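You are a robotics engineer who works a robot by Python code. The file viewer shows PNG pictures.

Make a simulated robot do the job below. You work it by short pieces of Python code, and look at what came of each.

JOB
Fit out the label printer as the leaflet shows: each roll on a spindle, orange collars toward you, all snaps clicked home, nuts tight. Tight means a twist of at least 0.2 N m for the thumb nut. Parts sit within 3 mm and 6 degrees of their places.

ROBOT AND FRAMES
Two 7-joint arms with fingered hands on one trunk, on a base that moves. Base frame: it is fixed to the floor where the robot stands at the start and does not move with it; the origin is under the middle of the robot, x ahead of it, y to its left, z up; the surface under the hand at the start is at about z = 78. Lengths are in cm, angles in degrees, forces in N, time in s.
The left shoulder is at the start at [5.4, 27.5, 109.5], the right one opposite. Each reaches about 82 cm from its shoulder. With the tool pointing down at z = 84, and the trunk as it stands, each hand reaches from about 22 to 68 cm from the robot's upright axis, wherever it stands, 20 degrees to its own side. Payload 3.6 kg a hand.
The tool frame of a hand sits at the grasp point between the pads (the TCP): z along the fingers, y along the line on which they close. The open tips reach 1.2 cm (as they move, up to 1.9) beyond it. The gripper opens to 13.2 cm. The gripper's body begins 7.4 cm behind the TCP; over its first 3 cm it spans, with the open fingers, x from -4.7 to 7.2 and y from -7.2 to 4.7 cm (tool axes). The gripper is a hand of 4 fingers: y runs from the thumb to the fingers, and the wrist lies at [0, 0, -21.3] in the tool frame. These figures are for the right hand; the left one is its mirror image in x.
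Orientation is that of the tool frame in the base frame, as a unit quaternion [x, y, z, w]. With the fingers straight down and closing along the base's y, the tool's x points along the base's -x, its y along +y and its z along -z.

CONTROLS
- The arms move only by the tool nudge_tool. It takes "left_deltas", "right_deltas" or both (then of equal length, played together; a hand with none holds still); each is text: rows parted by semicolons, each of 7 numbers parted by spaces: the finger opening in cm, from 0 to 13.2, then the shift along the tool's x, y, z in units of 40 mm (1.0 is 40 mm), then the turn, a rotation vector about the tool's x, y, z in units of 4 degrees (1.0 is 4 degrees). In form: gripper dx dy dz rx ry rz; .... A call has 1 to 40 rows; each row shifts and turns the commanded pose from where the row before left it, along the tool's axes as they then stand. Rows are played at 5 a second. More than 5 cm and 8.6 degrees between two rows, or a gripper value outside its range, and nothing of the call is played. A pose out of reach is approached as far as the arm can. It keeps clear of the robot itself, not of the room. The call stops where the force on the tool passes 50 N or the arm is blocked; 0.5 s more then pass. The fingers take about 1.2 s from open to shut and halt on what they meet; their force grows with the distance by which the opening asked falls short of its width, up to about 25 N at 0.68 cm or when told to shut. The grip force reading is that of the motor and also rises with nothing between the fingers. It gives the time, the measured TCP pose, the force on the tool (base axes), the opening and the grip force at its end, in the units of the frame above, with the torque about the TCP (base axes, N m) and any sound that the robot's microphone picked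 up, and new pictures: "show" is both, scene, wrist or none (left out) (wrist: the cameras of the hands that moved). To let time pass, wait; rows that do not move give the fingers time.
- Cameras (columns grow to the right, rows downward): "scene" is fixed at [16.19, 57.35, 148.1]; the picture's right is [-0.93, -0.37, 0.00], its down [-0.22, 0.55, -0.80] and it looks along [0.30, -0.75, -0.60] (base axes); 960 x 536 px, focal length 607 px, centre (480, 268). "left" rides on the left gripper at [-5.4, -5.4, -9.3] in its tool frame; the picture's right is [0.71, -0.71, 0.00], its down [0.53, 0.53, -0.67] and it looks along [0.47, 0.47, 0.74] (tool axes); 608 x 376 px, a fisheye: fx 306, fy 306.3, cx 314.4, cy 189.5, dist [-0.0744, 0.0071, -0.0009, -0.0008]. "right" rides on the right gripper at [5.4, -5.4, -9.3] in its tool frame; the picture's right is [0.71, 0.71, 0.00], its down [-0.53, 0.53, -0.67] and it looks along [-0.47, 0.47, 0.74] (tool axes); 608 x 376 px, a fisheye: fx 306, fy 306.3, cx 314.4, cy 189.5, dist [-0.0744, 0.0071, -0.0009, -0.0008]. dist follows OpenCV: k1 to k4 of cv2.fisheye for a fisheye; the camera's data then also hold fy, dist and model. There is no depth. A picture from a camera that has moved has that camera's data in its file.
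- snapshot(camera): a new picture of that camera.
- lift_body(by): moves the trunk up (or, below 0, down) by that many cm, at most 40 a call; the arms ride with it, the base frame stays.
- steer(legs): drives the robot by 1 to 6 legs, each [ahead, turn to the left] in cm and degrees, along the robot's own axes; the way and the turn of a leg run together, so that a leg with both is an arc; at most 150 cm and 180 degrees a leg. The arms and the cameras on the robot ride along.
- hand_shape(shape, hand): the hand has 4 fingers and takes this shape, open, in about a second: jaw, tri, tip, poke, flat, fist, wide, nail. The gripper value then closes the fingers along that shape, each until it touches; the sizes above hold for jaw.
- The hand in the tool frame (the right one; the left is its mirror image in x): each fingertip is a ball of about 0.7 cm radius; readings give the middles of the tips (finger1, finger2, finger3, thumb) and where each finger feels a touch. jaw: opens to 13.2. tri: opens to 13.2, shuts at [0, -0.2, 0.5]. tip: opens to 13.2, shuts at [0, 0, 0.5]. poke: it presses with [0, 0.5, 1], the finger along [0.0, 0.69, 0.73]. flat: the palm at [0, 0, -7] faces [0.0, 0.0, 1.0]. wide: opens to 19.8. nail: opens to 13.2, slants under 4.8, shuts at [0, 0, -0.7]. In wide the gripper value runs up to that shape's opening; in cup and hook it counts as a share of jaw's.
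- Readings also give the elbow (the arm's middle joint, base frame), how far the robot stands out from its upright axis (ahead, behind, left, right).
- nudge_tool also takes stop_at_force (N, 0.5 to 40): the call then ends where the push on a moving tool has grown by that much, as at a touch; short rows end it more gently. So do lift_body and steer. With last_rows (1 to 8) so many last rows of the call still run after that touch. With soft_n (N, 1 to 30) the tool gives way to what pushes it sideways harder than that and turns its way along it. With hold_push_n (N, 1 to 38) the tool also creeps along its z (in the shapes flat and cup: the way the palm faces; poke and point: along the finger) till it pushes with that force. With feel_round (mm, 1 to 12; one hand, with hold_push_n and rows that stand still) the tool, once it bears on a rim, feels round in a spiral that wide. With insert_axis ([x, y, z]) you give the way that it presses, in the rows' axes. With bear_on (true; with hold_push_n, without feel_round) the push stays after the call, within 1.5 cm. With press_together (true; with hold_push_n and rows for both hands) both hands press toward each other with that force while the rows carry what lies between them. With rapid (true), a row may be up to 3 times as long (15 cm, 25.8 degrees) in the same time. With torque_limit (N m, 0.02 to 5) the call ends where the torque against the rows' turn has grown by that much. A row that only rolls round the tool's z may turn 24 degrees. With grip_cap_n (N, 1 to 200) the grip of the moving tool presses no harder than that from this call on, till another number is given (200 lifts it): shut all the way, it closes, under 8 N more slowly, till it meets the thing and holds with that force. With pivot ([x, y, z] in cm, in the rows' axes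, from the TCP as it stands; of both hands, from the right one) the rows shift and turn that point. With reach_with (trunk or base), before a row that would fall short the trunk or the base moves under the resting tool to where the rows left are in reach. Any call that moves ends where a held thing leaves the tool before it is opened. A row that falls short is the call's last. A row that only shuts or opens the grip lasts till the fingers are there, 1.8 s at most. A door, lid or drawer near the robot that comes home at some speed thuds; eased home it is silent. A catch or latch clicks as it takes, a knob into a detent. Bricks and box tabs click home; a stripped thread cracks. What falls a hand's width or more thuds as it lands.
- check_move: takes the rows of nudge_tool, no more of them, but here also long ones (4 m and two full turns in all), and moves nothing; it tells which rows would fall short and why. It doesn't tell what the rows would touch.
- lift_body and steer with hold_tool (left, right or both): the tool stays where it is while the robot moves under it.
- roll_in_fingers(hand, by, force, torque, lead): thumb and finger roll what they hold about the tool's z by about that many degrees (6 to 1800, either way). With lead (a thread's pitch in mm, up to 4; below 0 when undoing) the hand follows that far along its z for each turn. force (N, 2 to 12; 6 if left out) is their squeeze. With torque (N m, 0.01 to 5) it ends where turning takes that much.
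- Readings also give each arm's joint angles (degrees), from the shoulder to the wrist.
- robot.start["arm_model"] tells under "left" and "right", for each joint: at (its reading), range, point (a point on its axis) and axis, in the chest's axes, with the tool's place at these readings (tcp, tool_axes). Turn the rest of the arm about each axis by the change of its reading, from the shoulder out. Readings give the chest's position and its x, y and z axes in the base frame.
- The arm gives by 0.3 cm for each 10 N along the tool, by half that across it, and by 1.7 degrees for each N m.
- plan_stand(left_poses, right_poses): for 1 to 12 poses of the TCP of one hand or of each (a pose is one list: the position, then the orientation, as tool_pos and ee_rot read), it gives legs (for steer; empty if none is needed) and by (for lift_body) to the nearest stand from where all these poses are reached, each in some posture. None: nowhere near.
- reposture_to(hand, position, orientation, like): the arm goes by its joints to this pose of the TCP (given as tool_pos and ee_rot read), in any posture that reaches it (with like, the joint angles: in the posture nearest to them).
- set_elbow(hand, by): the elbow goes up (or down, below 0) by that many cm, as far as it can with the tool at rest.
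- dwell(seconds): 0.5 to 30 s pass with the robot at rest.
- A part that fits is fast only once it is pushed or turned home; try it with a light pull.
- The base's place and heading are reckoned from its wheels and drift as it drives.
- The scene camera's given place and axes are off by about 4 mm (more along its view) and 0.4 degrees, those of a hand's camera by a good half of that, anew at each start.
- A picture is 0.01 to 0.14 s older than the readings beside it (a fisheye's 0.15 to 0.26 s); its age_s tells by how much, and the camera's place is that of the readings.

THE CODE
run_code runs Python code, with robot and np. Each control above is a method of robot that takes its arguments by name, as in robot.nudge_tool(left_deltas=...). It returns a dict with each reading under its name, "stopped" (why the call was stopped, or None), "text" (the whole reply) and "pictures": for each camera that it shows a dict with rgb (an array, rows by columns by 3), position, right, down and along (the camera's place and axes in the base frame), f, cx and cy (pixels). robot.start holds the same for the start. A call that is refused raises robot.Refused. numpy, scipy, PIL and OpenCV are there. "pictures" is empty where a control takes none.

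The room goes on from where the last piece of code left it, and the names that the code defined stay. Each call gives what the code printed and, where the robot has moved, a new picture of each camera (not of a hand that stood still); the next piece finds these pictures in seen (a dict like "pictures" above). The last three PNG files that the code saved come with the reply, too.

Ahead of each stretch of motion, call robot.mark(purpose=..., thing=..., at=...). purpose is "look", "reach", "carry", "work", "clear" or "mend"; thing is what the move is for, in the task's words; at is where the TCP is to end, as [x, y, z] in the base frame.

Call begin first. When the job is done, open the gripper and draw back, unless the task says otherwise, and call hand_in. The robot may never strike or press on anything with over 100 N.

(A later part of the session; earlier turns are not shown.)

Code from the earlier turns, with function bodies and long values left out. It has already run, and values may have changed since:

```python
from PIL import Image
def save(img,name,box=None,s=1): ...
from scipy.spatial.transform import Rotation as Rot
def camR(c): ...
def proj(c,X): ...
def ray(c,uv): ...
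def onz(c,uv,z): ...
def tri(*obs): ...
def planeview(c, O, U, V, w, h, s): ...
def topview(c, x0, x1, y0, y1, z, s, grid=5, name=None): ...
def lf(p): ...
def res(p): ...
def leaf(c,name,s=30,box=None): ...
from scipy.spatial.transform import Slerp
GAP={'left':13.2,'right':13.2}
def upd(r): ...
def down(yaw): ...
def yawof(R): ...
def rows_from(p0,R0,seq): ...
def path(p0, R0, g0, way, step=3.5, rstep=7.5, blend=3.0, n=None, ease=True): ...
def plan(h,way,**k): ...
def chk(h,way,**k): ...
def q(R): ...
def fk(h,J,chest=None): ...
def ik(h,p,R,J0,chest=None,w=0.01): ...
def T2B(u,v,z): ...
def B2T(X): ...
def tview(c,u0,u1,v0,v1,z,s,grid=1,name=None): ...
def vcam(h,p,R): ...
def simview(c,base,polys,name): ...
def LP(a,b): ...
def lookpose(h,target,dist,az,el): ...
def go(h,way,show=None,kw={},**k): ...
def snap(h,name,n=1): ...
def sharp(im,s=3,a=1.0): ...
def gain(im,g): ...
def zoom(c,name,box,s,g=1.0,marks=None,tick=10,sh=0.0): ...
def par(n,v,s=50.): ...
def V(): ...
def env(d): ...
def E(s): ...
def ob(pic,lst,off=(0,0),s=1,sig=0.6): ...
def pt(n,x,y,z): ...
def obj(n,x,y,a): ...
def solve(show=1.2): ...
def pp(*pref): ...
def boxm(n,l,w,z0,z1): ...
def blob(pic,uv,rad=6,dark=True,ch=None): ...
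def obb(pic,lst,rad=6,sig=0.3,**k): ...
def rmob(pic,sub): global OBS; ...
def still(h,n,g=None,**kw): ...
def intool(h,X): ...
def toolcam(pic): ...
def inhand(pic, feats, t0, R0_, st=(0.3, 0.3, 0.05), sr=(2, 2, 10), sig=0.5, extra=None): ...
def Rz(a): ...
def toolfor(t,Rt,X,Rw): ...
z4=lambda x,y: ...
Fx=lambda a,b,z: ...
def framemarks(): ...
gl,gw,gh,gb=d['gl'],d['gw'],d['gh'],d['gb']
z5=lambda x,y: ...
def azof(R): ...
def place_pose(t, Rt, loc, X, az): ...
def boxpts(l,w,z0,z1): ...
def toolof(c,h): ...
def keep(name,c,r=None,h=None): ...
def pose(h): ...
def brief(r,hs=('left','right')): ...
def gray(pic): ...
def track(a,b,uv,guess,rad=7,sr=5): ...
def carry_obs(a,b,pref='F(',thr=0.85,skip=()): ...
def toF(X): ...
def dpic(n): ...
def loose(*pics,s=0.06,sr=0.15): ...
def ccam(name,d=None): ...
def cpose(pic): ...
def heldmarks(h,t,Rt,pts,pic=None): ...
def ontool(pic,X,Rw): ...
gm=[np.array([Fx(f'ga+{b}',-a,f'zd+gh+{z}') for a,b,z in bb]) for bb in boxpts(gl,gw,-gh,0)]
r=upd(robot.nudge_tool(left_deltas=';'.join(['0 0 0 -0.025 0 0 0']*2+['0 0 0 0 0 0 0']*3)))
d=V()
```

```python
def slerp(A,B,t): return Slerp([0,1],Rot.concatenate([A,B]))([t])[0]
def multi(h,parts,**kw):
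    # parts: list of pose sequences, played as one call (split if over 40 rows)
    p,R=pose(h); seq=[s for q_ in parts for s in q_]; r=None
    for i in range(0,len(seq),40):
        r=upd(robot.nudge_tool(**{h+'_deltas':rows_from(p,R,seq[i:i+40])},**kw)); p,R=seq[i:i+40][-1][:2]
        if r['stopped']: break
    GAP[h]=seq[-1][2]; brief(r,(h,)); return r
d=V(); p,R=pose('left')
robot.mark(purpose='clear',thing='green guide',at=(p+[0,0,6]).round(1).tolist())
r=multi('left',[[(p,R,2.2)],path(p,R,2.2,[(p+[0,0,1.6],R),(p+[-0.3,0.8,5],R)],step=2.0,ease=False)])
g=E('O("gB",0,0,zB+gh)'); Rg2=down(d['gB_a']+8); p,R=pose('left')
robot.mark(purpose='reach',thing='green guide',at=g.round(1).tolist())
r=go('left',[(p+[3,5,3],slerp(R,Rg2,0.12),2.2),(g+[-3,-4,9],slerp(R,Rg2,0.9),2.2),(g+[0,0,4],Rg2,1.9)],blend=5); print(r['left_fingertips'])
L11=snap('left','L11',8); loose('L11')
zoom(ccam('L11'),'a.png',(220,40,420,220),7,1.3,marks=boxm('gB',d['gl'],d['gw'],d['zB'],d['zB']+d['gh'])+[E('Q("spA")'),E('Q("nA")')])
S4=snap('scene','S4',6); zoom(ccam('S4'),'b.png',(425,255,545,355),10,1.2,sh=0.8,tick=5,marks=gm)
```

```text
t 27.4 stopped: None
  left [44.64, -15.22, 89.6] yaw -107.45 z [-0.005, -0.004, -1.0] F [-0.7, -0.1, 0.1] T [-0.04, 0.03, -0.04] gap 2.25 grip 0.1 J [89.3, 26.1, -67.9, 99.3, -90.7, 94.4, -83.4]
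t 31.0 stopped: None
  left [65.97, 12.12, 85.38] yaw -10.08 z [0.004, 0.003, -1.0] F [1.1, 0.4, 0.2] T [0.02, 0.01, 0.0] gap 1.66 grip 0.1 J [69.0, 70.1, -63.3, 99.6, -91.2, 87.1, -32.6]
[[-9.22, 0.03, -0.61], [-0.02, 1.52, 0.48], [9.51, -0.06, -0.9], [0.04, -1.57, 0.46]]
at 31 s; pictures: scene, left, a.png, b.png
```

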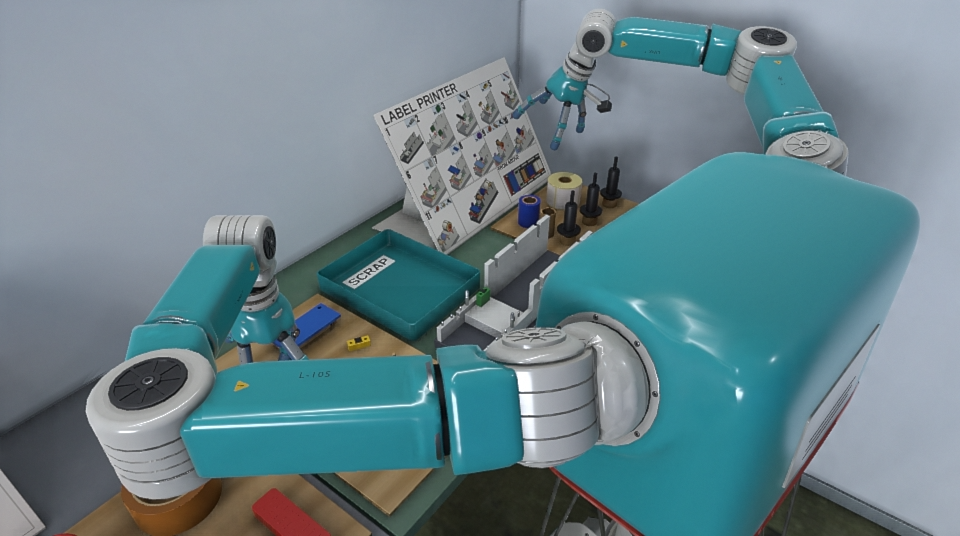

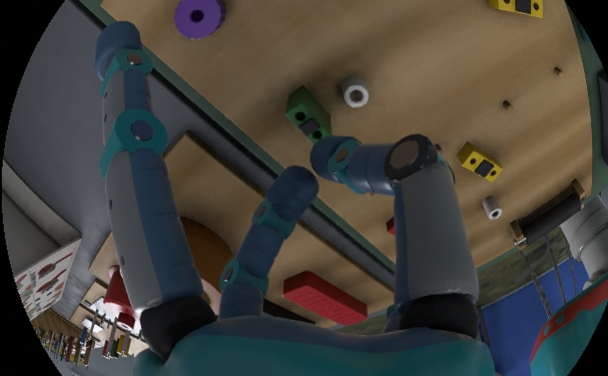

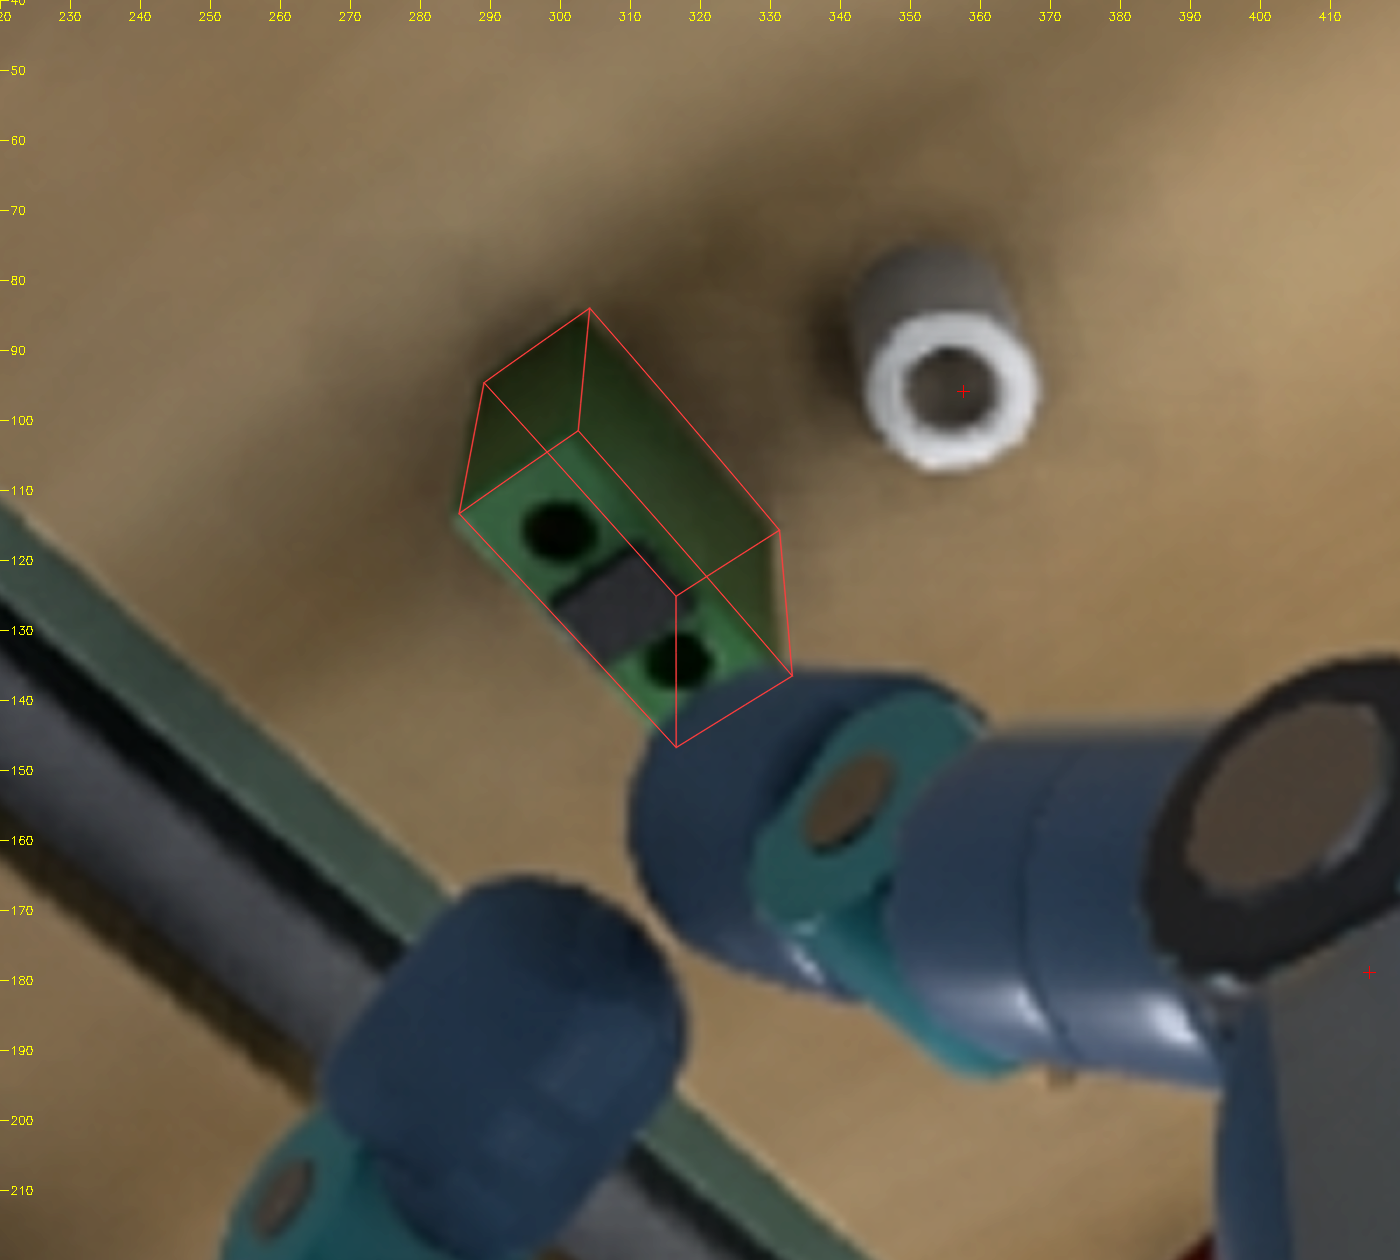

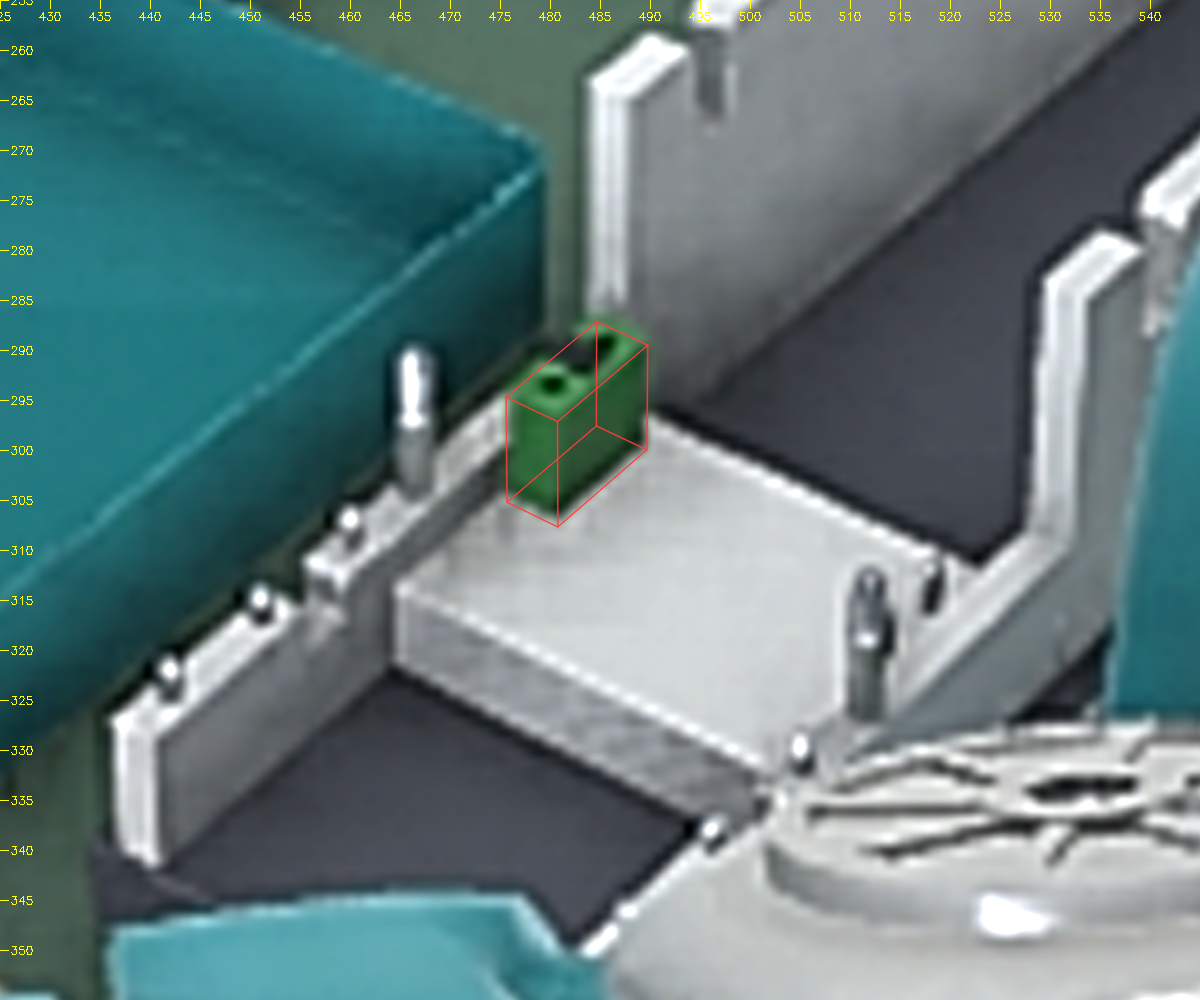

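```python
def sphere(c,X,r):
    v=X-c['position']; D=np.linalg.norm(v); v/=D; a=np.cross(v,[0.3,0.2,1]); a/=np.linalg.norm(a); b=np.cross(v,a); t=np.linspace(0,2*np.pi,25)[:,None]
    return X+r*(np.cos(t)*a+np.sin(t)*b)
ims=[]
for n,tips in (('L2',[[0.11,2.2,0.48],[0.1,-2.24,0.55]]),('L3',[[-0.05,1.58,0.46],[0.01,-1.69,0.53]]),('L5',[[0.05,0.93,0.46],[0,-0.87,0.41]]),('L11',[[-0.02,1.52,0.48],[0.04,-1.57,0.46]])):
    c=toolcam(n); ims.append(zoom(c,None,(240,105,390,230),5,1.6,marks=[sphere(c,np.array(t),0.7) for t in tips]))
Image.fromarray(np.vstack([np.hstack(ims[:2]),np.hstack(ims[2:])])).save('a.png')
```

```text
at 31 s; pictures: a.png
```

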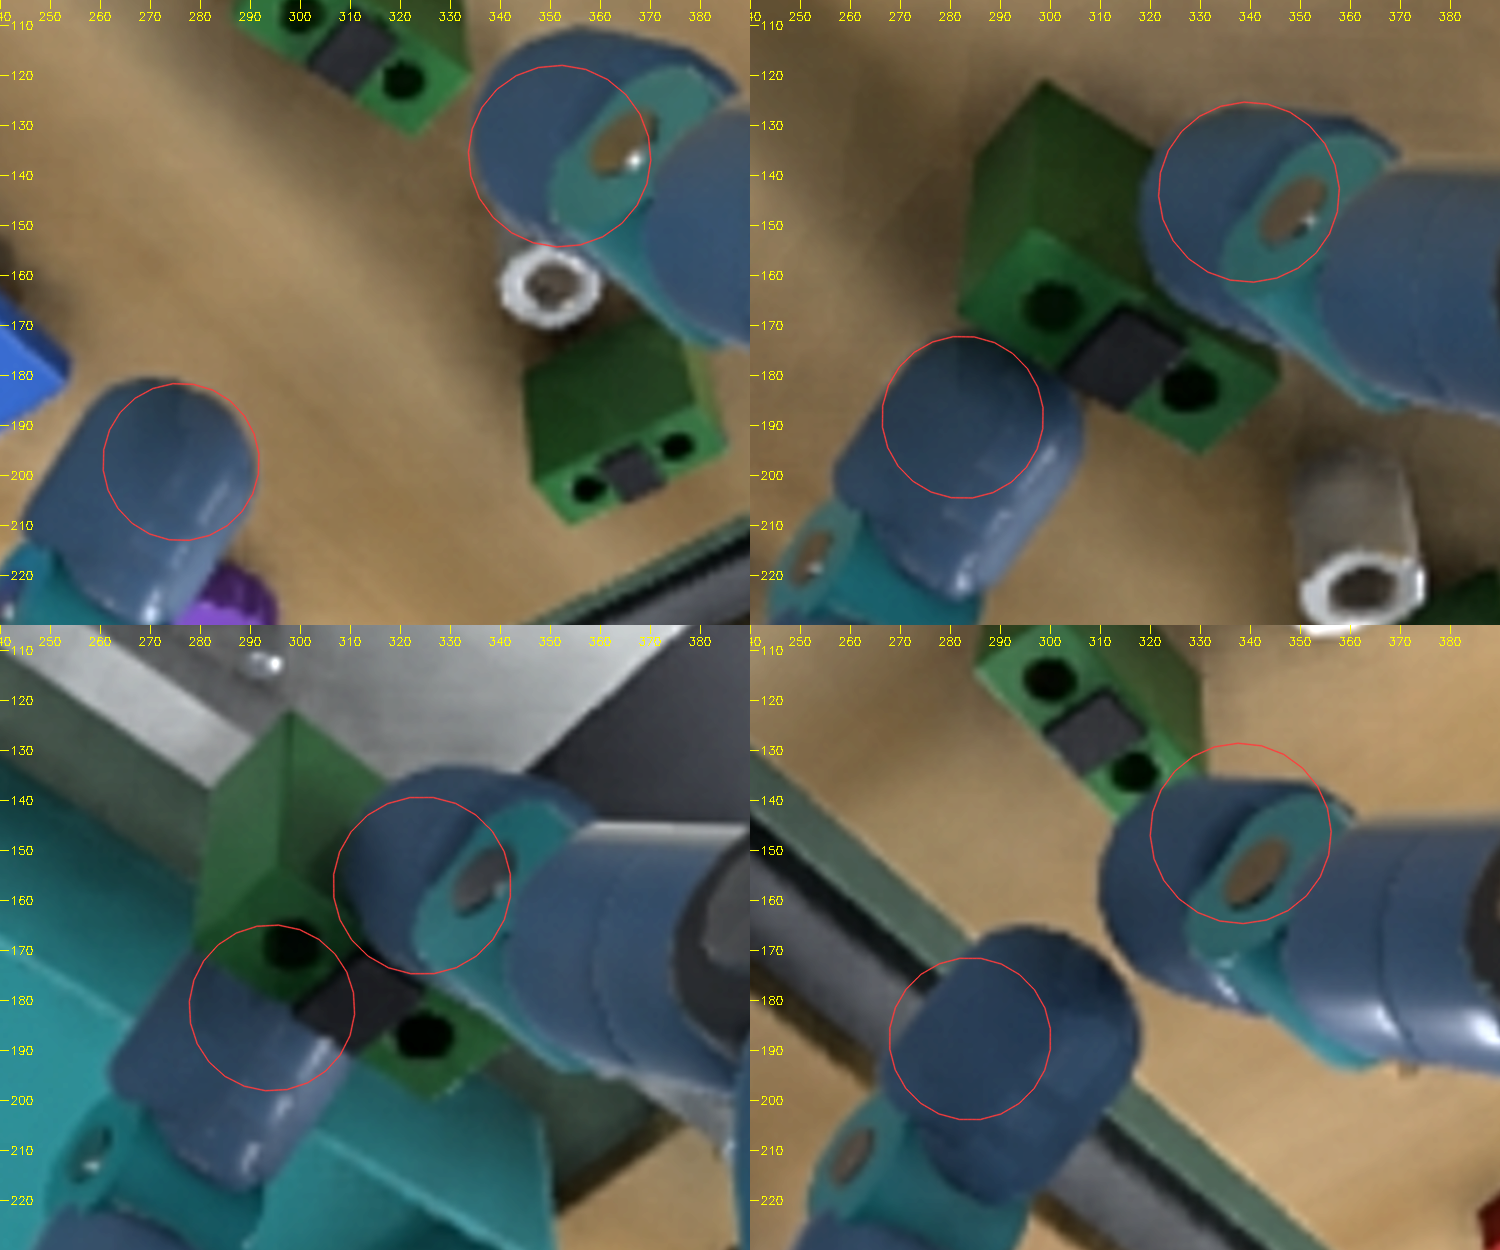

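```python
r=upd(robot.dwell(seconds=0.5)); brief(r,('left',)); print(r['left_fingertips'])
Lx=snap('left','Lx',3); c=toolcam('Lx'); tips=r['left_fingertips']
zoom(c,'a.png',(200,105,440,300),5,1.6,marks=[sphere(c,np.array(tips[i]),0.7) for i in (1,3)])
```

```text
t 31.5 stopped: None
  left [65.94, 12.12, 85.39] yaw -10.12 z [0.004, 0.003, -1.0] F [-0.14, 0.21, 0.02] T [0.02, -0.01, 0.02] gap 1.83 grip 0.2 J [69.0, 70.1, -63.3, 99.7, -91.2, 87.1, -32.6]
[[-9.64, 0.03, -1.0], [0.02, 1.51, 0.46], [9.73, 0.04, -0.97], [0.05, -1.53, 0.63]]
at 31 s; pictures: scene, a.png
```

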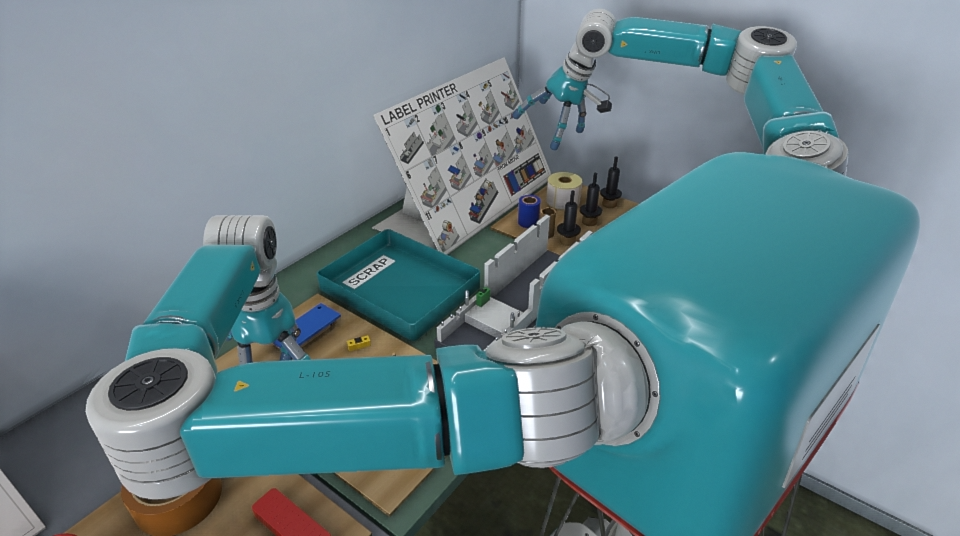

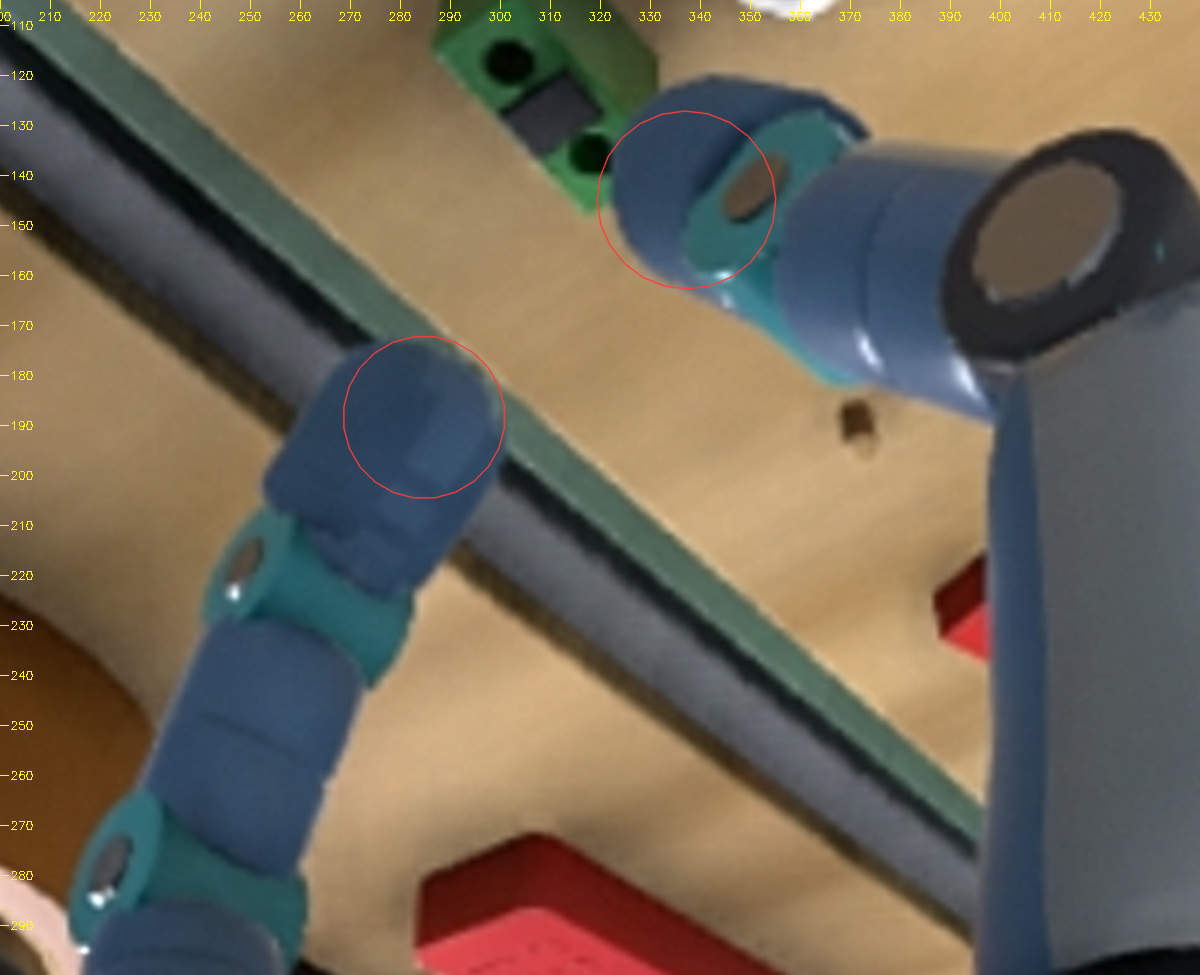

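```python
L11=snap('left','L11',8); loose('L11',s=0.04,sr=0.12)
obb('L11',[('O("gB",gb,0,zB+gh)',None),('Q("spA")',None),('Q("nB")',None)],rad=8)
obb('L11',[('O("yA",(bY0-bY1)/2,0,zB+yh)',None),('O("yA",-(bY0-bY1)/2,0,zB+yh)',None),('Q("spB")',None),('O("yB",(bY0-bY1)/2,0,zB+yh)',None),('O("yB",-(bY0-bY1)/2,0,zB+yh)',None)],rad=5,sig=0.4)
obb('L11',[('O("gB",-gb,0,zB+gh)',None)],rad=6,sig=0.6)
solve(); pp('gB','zB','left','L11','spA','nB')
d=V()
def settle(seq,n=2): return seq+[seq[-1]]*n
def go(h,way,kw={},rest=2,**k):
    p,R=pose(h); seq=settle(path(p,R,GAP[h],way,**k),rest)
    return multi(h,[seq],**kw)
g=E('O("gB",0,0.12,zB+gh)')-dpic('L11'); Rg2=down(d['gB_a']+9)
tgt=g+[0,0,-0.42]-Rg2.apply([0.0,0,0.5]); print(tgt)
GAP['left']=1.9
r=go('left',[(tgt+[0,0,2],Rg2),(tgt,Rg2)],step=1.3,blend=1,kw=dict(stop_at_force=4))
L12=snap('left','L12',6); loose('L12',s=0.04,sr=0.12)
zoom(ccam('L12'),'a.png',(230,90,430,230),7,1.4,marks=boxm('gB',d['gl'],d['gw'],d['zB'],d['zB']+d['gh'])+[E('Q("spA")')])
```

```text
O("gB",gb,0,zB+gh) [302.01 117.56] dia cm 0.46
Q("spA") [357.79  97.16] dia cm 0.64
Q("nB") [198.18  15.82] dia cm 0.61
O("yA",(bY0-bY1)/2,0,zB+yh) [474.11 162.64] dia cm 0.38
O("yA",-(bY0-bY1)/2,0,zB+yh) [494.03 174.52] dia cm 0.35
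Q("spB") [495.69 215.3 ] dia cm 0.44
O("yB",(bY0-bY1)/2,0,zB+yh) [508.86  -1.43] dia cm 0.19
O("yB",-(bY0-bY1)/2,0,zB+yh) [537.77   7.95] dia cm 0.39
O("gB",-gb,0,zB+gh) [318.12 135.42] dia cm 0.43
rms 0.36 n 249
    L1 F(-(wi+wo)/2,bY0,zwp) [-0.1  1.3]
    L11 O("yB",(bY0-bY1)/2,0,zB+yh) [-0.2  1.9]
    L5 F(ga,-gb,zd) [1.  0.1]
    L5 F(-wi,bD0,zd) [ 0.9 -1.3]
    R0 F(-(wi+wo)/2,bY0,zwp) [0.4 1.6]
    R0 F((wi+wo)/2,bY0,zwp) [0.3 1.2]
left_tx=0.24±0.05; left_rx=-0.12±0.09; left_ty=-0.08±0.09; left_ry=0.00±0.10; left_tz=-0.05±0.10; left_rz=-0.01±0.10; zB=79.02±0.14; gB_x=65.88±0.04; gB_y=12.18±0.04; gB_a=-17.79±0.66; spA_x=64.66±0.04; spA_y=9.71±0.04; spA_z=80.48±0.14; nB_x=73.84±0.06; nB_y=10.23±0.05; nB_z=80.34±0.15; L11_dx=0.01±0.04; L11_wx=-0.02±0.11; L11_dy=-0.01±0.04; L11_wy=-0.01±0.10; L11_dz=-0.01±0.03; L11_wz=-0.09±0.09
[65.9  12.3  81.41]
t 33.7 stopped: None
  left [65.94, 12.37, 81.49] yaw -8.93 z [0.004, -0.001, -1.0] F [0.02, -0.02, -0.06] T [-0.01, 0.02, -0.01] gap 1.83 grip 0.0 J [65.2, 68.8, -64.7, 99.0, -94.3, 83.0, -31.7]
at 34 s; pictures: scene, left, a.png
```

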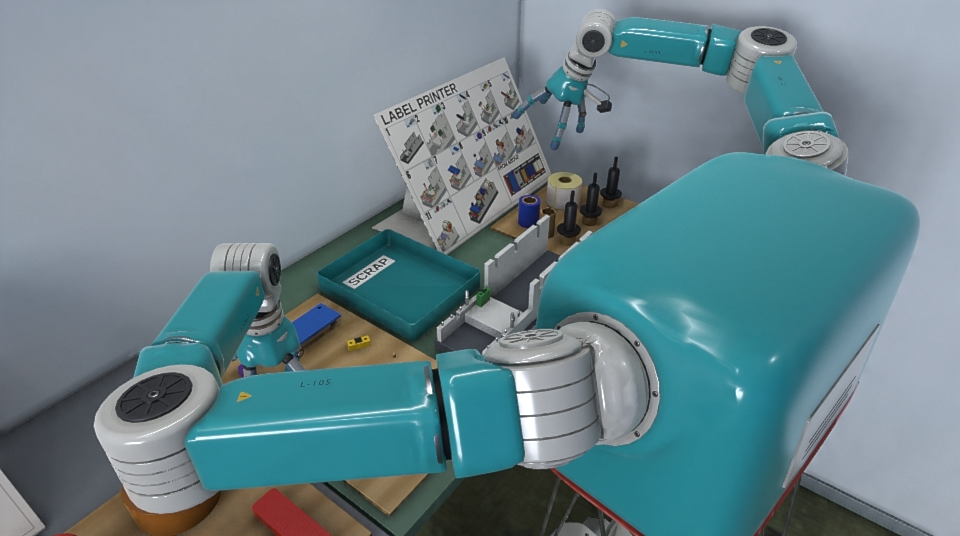

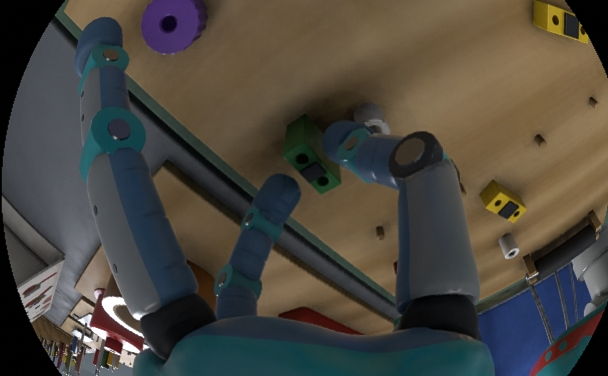

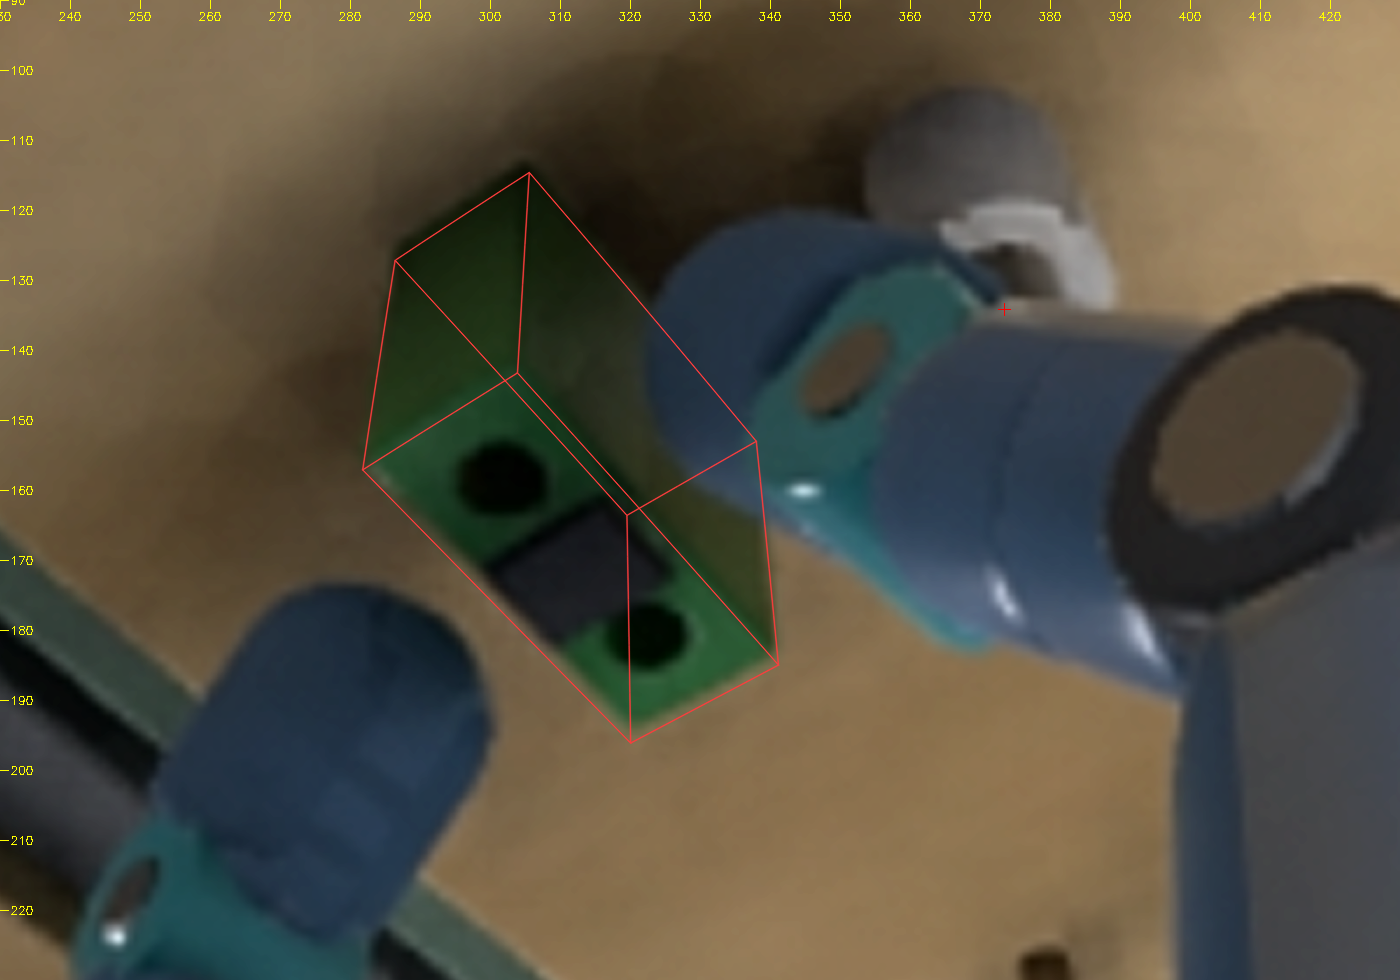

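```python
rmob('L11','O("yB",(bY0'); 
obb('L12',[('O("gB",gb,0,zB+gh)',None),('O("gB",-gb,0,zB+gh)',None),('Q("nB")',None)],rad=9)
obb('L12',[('O("yA",(bY0-bY1)/2,0,zB+yh)',None),('O("yA",-(bY0-bY1)/2,0,zB+yh)',None),('Q("spB")',None),('O("yB",(bY0-bY1)/2,0,zB+yh)',None)],rad=5,sig=0.4)
ob('L12',[('O("gB",gl,-gw,zB)',(525,160)),('O("gB",-gl,gw,zB+gh)',(635,728)),('O("gB",gl,gw,zB+gh)',(367,458)),('O("gB",-gl,-gw,zB+gh)',(782,655))],(230,90),7)
solve(); pp('gB','zB','left','L12'); d=V()
t0,Rt0=ontool('L12',E('O("gB",0,0,zB+gh)'),Rz(d['gB_a'])); print(t0)
p,R=pose('left'); sh=np.array([t0[0]-0.02,t0[1],t0[2]-0.04]); print(sh)
p1=p+R.apply(sh); t0=t0-sh
Rtn=Rz(-4.5)*Rt0; print(azof(R*Rt0),azof(R*Rtn))
ph,Rh=place_pose(t0,Rtn,[0,0,-gh],Fx('-ga+0.25',0,'zgp+2.9'),d['fa']+90); print(ph,yawof(Rh))
way=[(p1+[0,0,6],R),(Fx(4,9,92.5),slerp(R,Rh,0.75)),(Fx(-2,1,91.5),Rh),(ph,Rh)]
seq=settle(path(p1,R,0,way,blend=4,step=3.3))
print(robot.check_move(left_deltas=rows_from(p,R,seq))['text'])
```

```text
O("gB",gb,0,zB+gh) [301.91 158.66] dia cm 0.45
O("gB",-gb,0,zB+gh) [322.44 180.43] dia cm 0.37
Q("nB") [168.6   23.32] dia cm 0.56
O("yA",(bY0-bY1)/2,0,zB+yh) [497.5 202.7] dia cm 0.35
O("yA",-(bY0-bY1)/2,0,zB+yh) [516.01 213.46] dia cm 0.31
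Q("spB") [511.48 253.31] dia cm 0.33
O("yB",(bY0-bY1)/2,0,zB+yh) [555.08  19.84] dia cm 0.37
rms 0.34 n 259
    L1 F(-(wi+wo)/2,bY0,zwp) [-0.1  1.3]
    L5 F(ga,-gb,zd) [1.  0.1]
    L5 F(-wi,bD0,zd) [ 0.9 -1.3]
    R0 F(-(wi+wo)/2,bY0,zwp) [0.4 1.6]
    R0 F((wi+wo)/2,bY0,zwp) [0.3 1.2]
left_tx=0.23±0.04; left_rx=-0.11±0.08; left_ty=-0.08±0.09; left_ry=0.03±0.10; left_tz=-0.05±0.10; left_rz=0.01±0.10; zB=78.98±0.14; gB_x=65.89±0.04; gB_y=12.17±0.04; gB_a=-17.47±0.41; L12_dx=-0.01±0.03; L12_wx=-0.03±0.11; L12_dy=0.02±0.03; L12_wy=0.03±0.09; L12_dz=0.03±0.03; L12_wz=0.04±0.08
[ 0.   -0.23  0.23]
[-0.02 -0.23  0.19]
-17.504780726459447 -13.004816595528732
[ 38.66 -14.04  88.19] 79.02687979320811
every row is in reach
left fingertips at the last pose, as now bent (base frame): [[40.7, -4.6, 89.2], [37.3, -13.8, 87.8], [37.1, -23.6, 89.3], [40.4, -14.4, 87.7]]
at 34 s; pictures: scene
```

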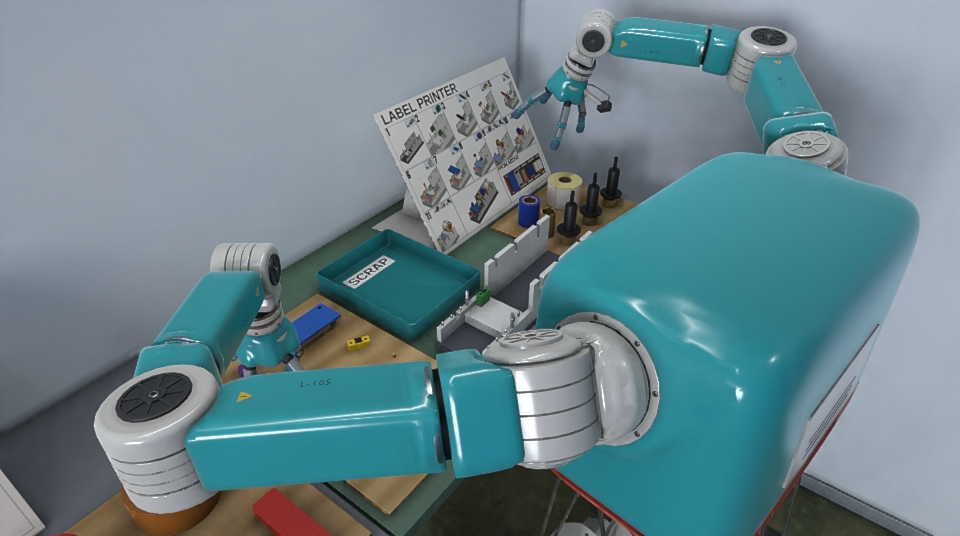

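```python
pm=p+R.apply(sh*[1,0.4,1])
r=multi('left',[[(pm,R,1.5),(p1,R,0),(p1,R,0)]],grip_cap_n=20); print(r['left_fingertips'])
assert 0.7<r['left_finger_gap']<1.3
robot.mark(purpose='carry',thing='green guide',at=Fx('-ga',0,'zd+gh').round(1).tolist())
r=multi('left',[seq]); print(r['left_fingertips'])
L13=snap('left','L13',8); loose('L13',s=0.04,sr=0.12)
zoom(ccam('L13'),'a.png',(220,0,520,230),5,1.3,marks=framemarks())
zoom(ccam('L13'),'b.png',(250,80,370,210),10,-0.65,tick=5)
```

```text
t 34.8 stopped: None
  left [65.88, 12.13, 81.32] yaw -8.83 z [0.002, -0.001, -1.0] F [0.9, 0.8, -1.1] T [0.0, 0.02, 0.02] gap 1.48 grip 20.4 J [65.2, 68.4, -64.8, 98.7, -94.5, 82.9, -31.5]
  extra {'left_touch': [None, [0.02, 0.58, 0.24], None, [0.02, -0.54, 0.3]]}
[[-8.81, -0.02, -0.17], [-0.03, 0.87, 0.24], [9.28, 0.03, -0.72], [0.06, -0.93, 0.24]]
Traceback (most recent call last):
  File "code38", line 4, in <module>
    assert 0.7<r['left_finger_gap']<1.3
           ^^^^^^^^^^^^^^^^^^^^^^^^^^^^
AssertionError
at 35 s; pictures: scene, left
```

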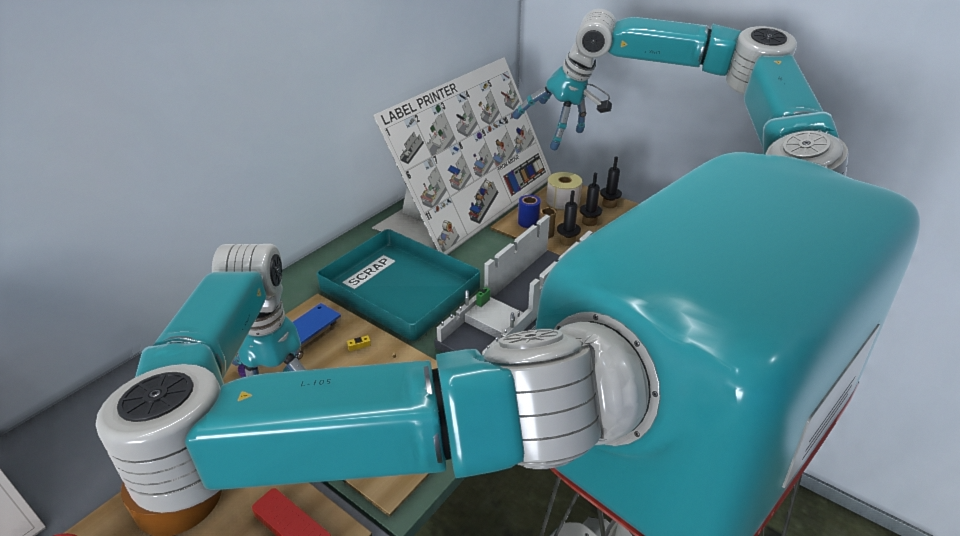

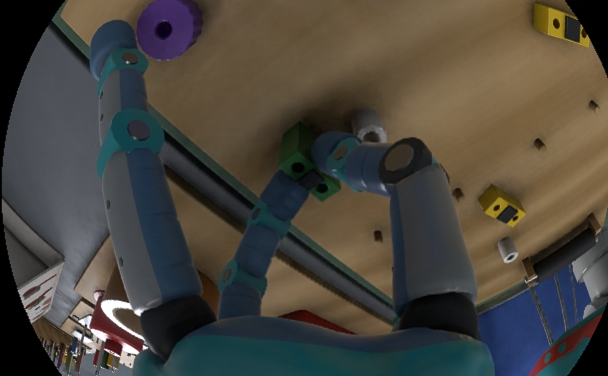

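```python
Lx=snap('left','Lx',6)
zoom(ccam('Lx'),'a.png',(250,100,390,215),10,-0.65,tick=5,marks=[heldmarks('left',t0,Rtn,b,'Lx') for b in boxpts(gl,gw,-gh,0)])
```

```text
at 35 s; pictures: a.png
```

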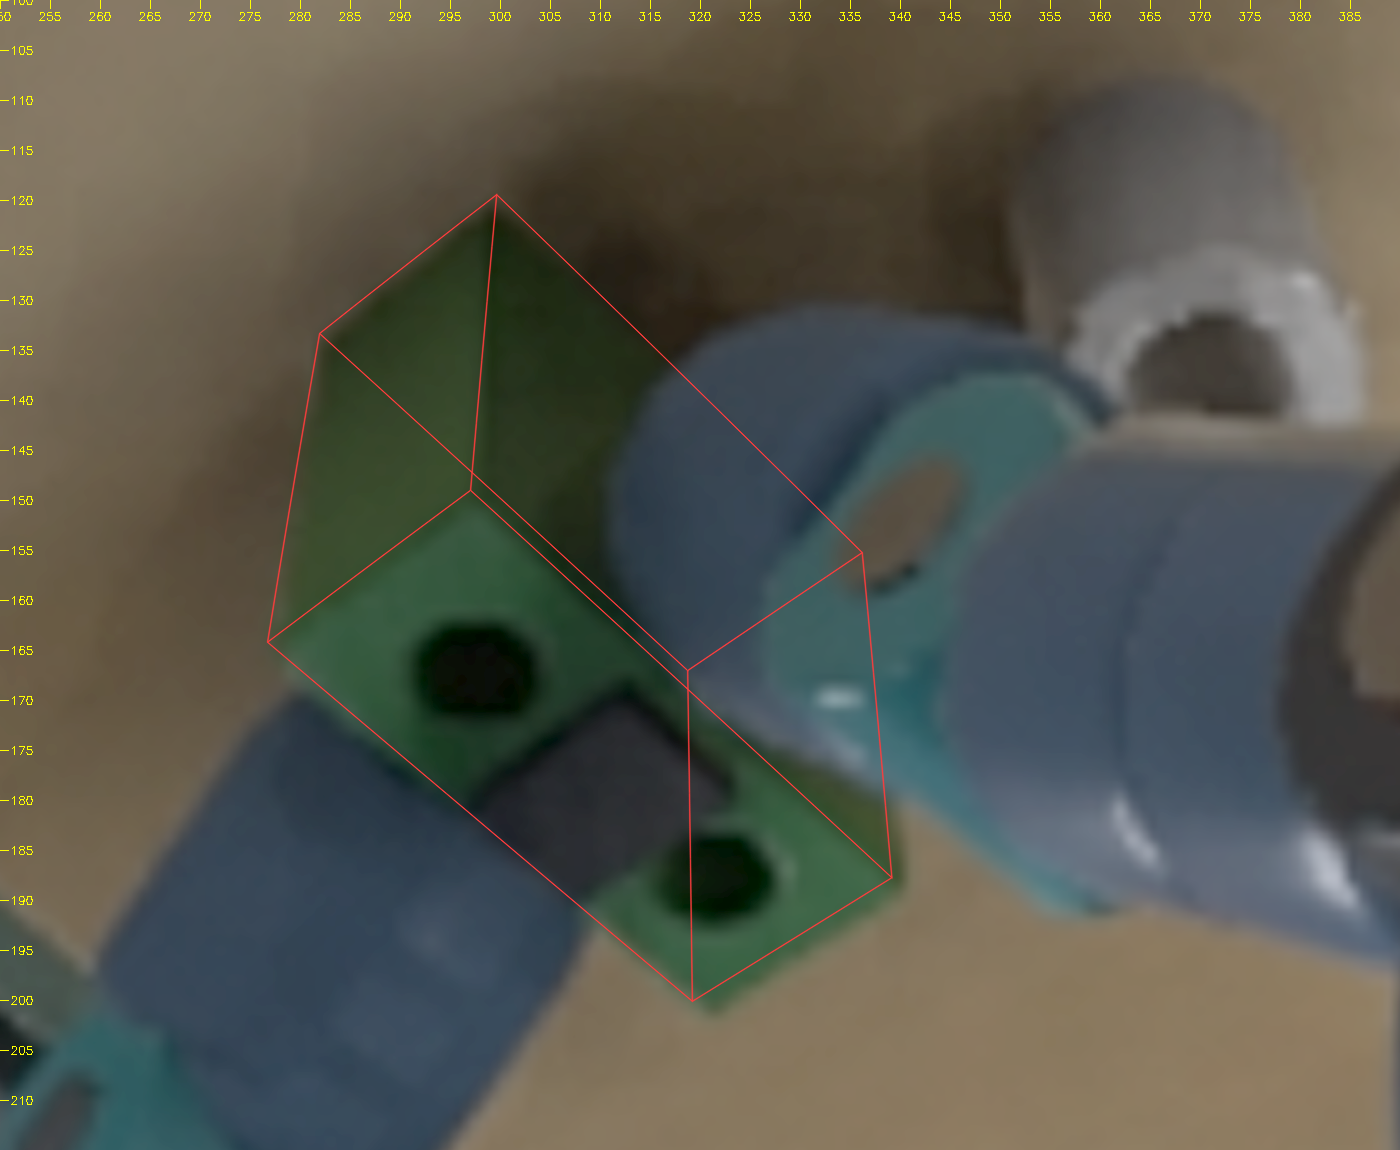

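```python
robot.mark(purpose='carry',thing='green guide',at=Fx('-ga',0,'zd+gh').round(1).tolist())
r=multi('left',[seq]); print(r['left_fingertips'])
L13=snap('left','L13',8); loose('L13',s=0.04,sr=0.12)
zoom(ccam('L13'),'a.png',(220,0,520,230),5,1.3,marks=framemarks())
zoom(ccam('L13'),'b.png',(250,80,370,210),10,-0.65,tick=5)
```

```text
t 38.7 stopped: None
  left [38.71, -14.11, 88.35] yaw 79.10 z [-0.005, -0.005, -1.0] F [-0.13, 0.18, -0.17] T [-0.02, 0.02, 0.02] gap 1.39 grip 19.9 J [89.4, 23.7, -70.5, 108.5, -91.3, 92.2, 114.8]
  extra {'left_touch': [None, [-0.02, 0.51, 0.33], None, [0.04, -0.61, 0.26]]}
[[-8.24, 0.01, 0.13], [-0.02, 0.89, 0.33], [7.66, -0.01, 0.38], [0.06, -0.93, 0.24]]
at 39 s; pictures: scene, left, a.png, b.png
```

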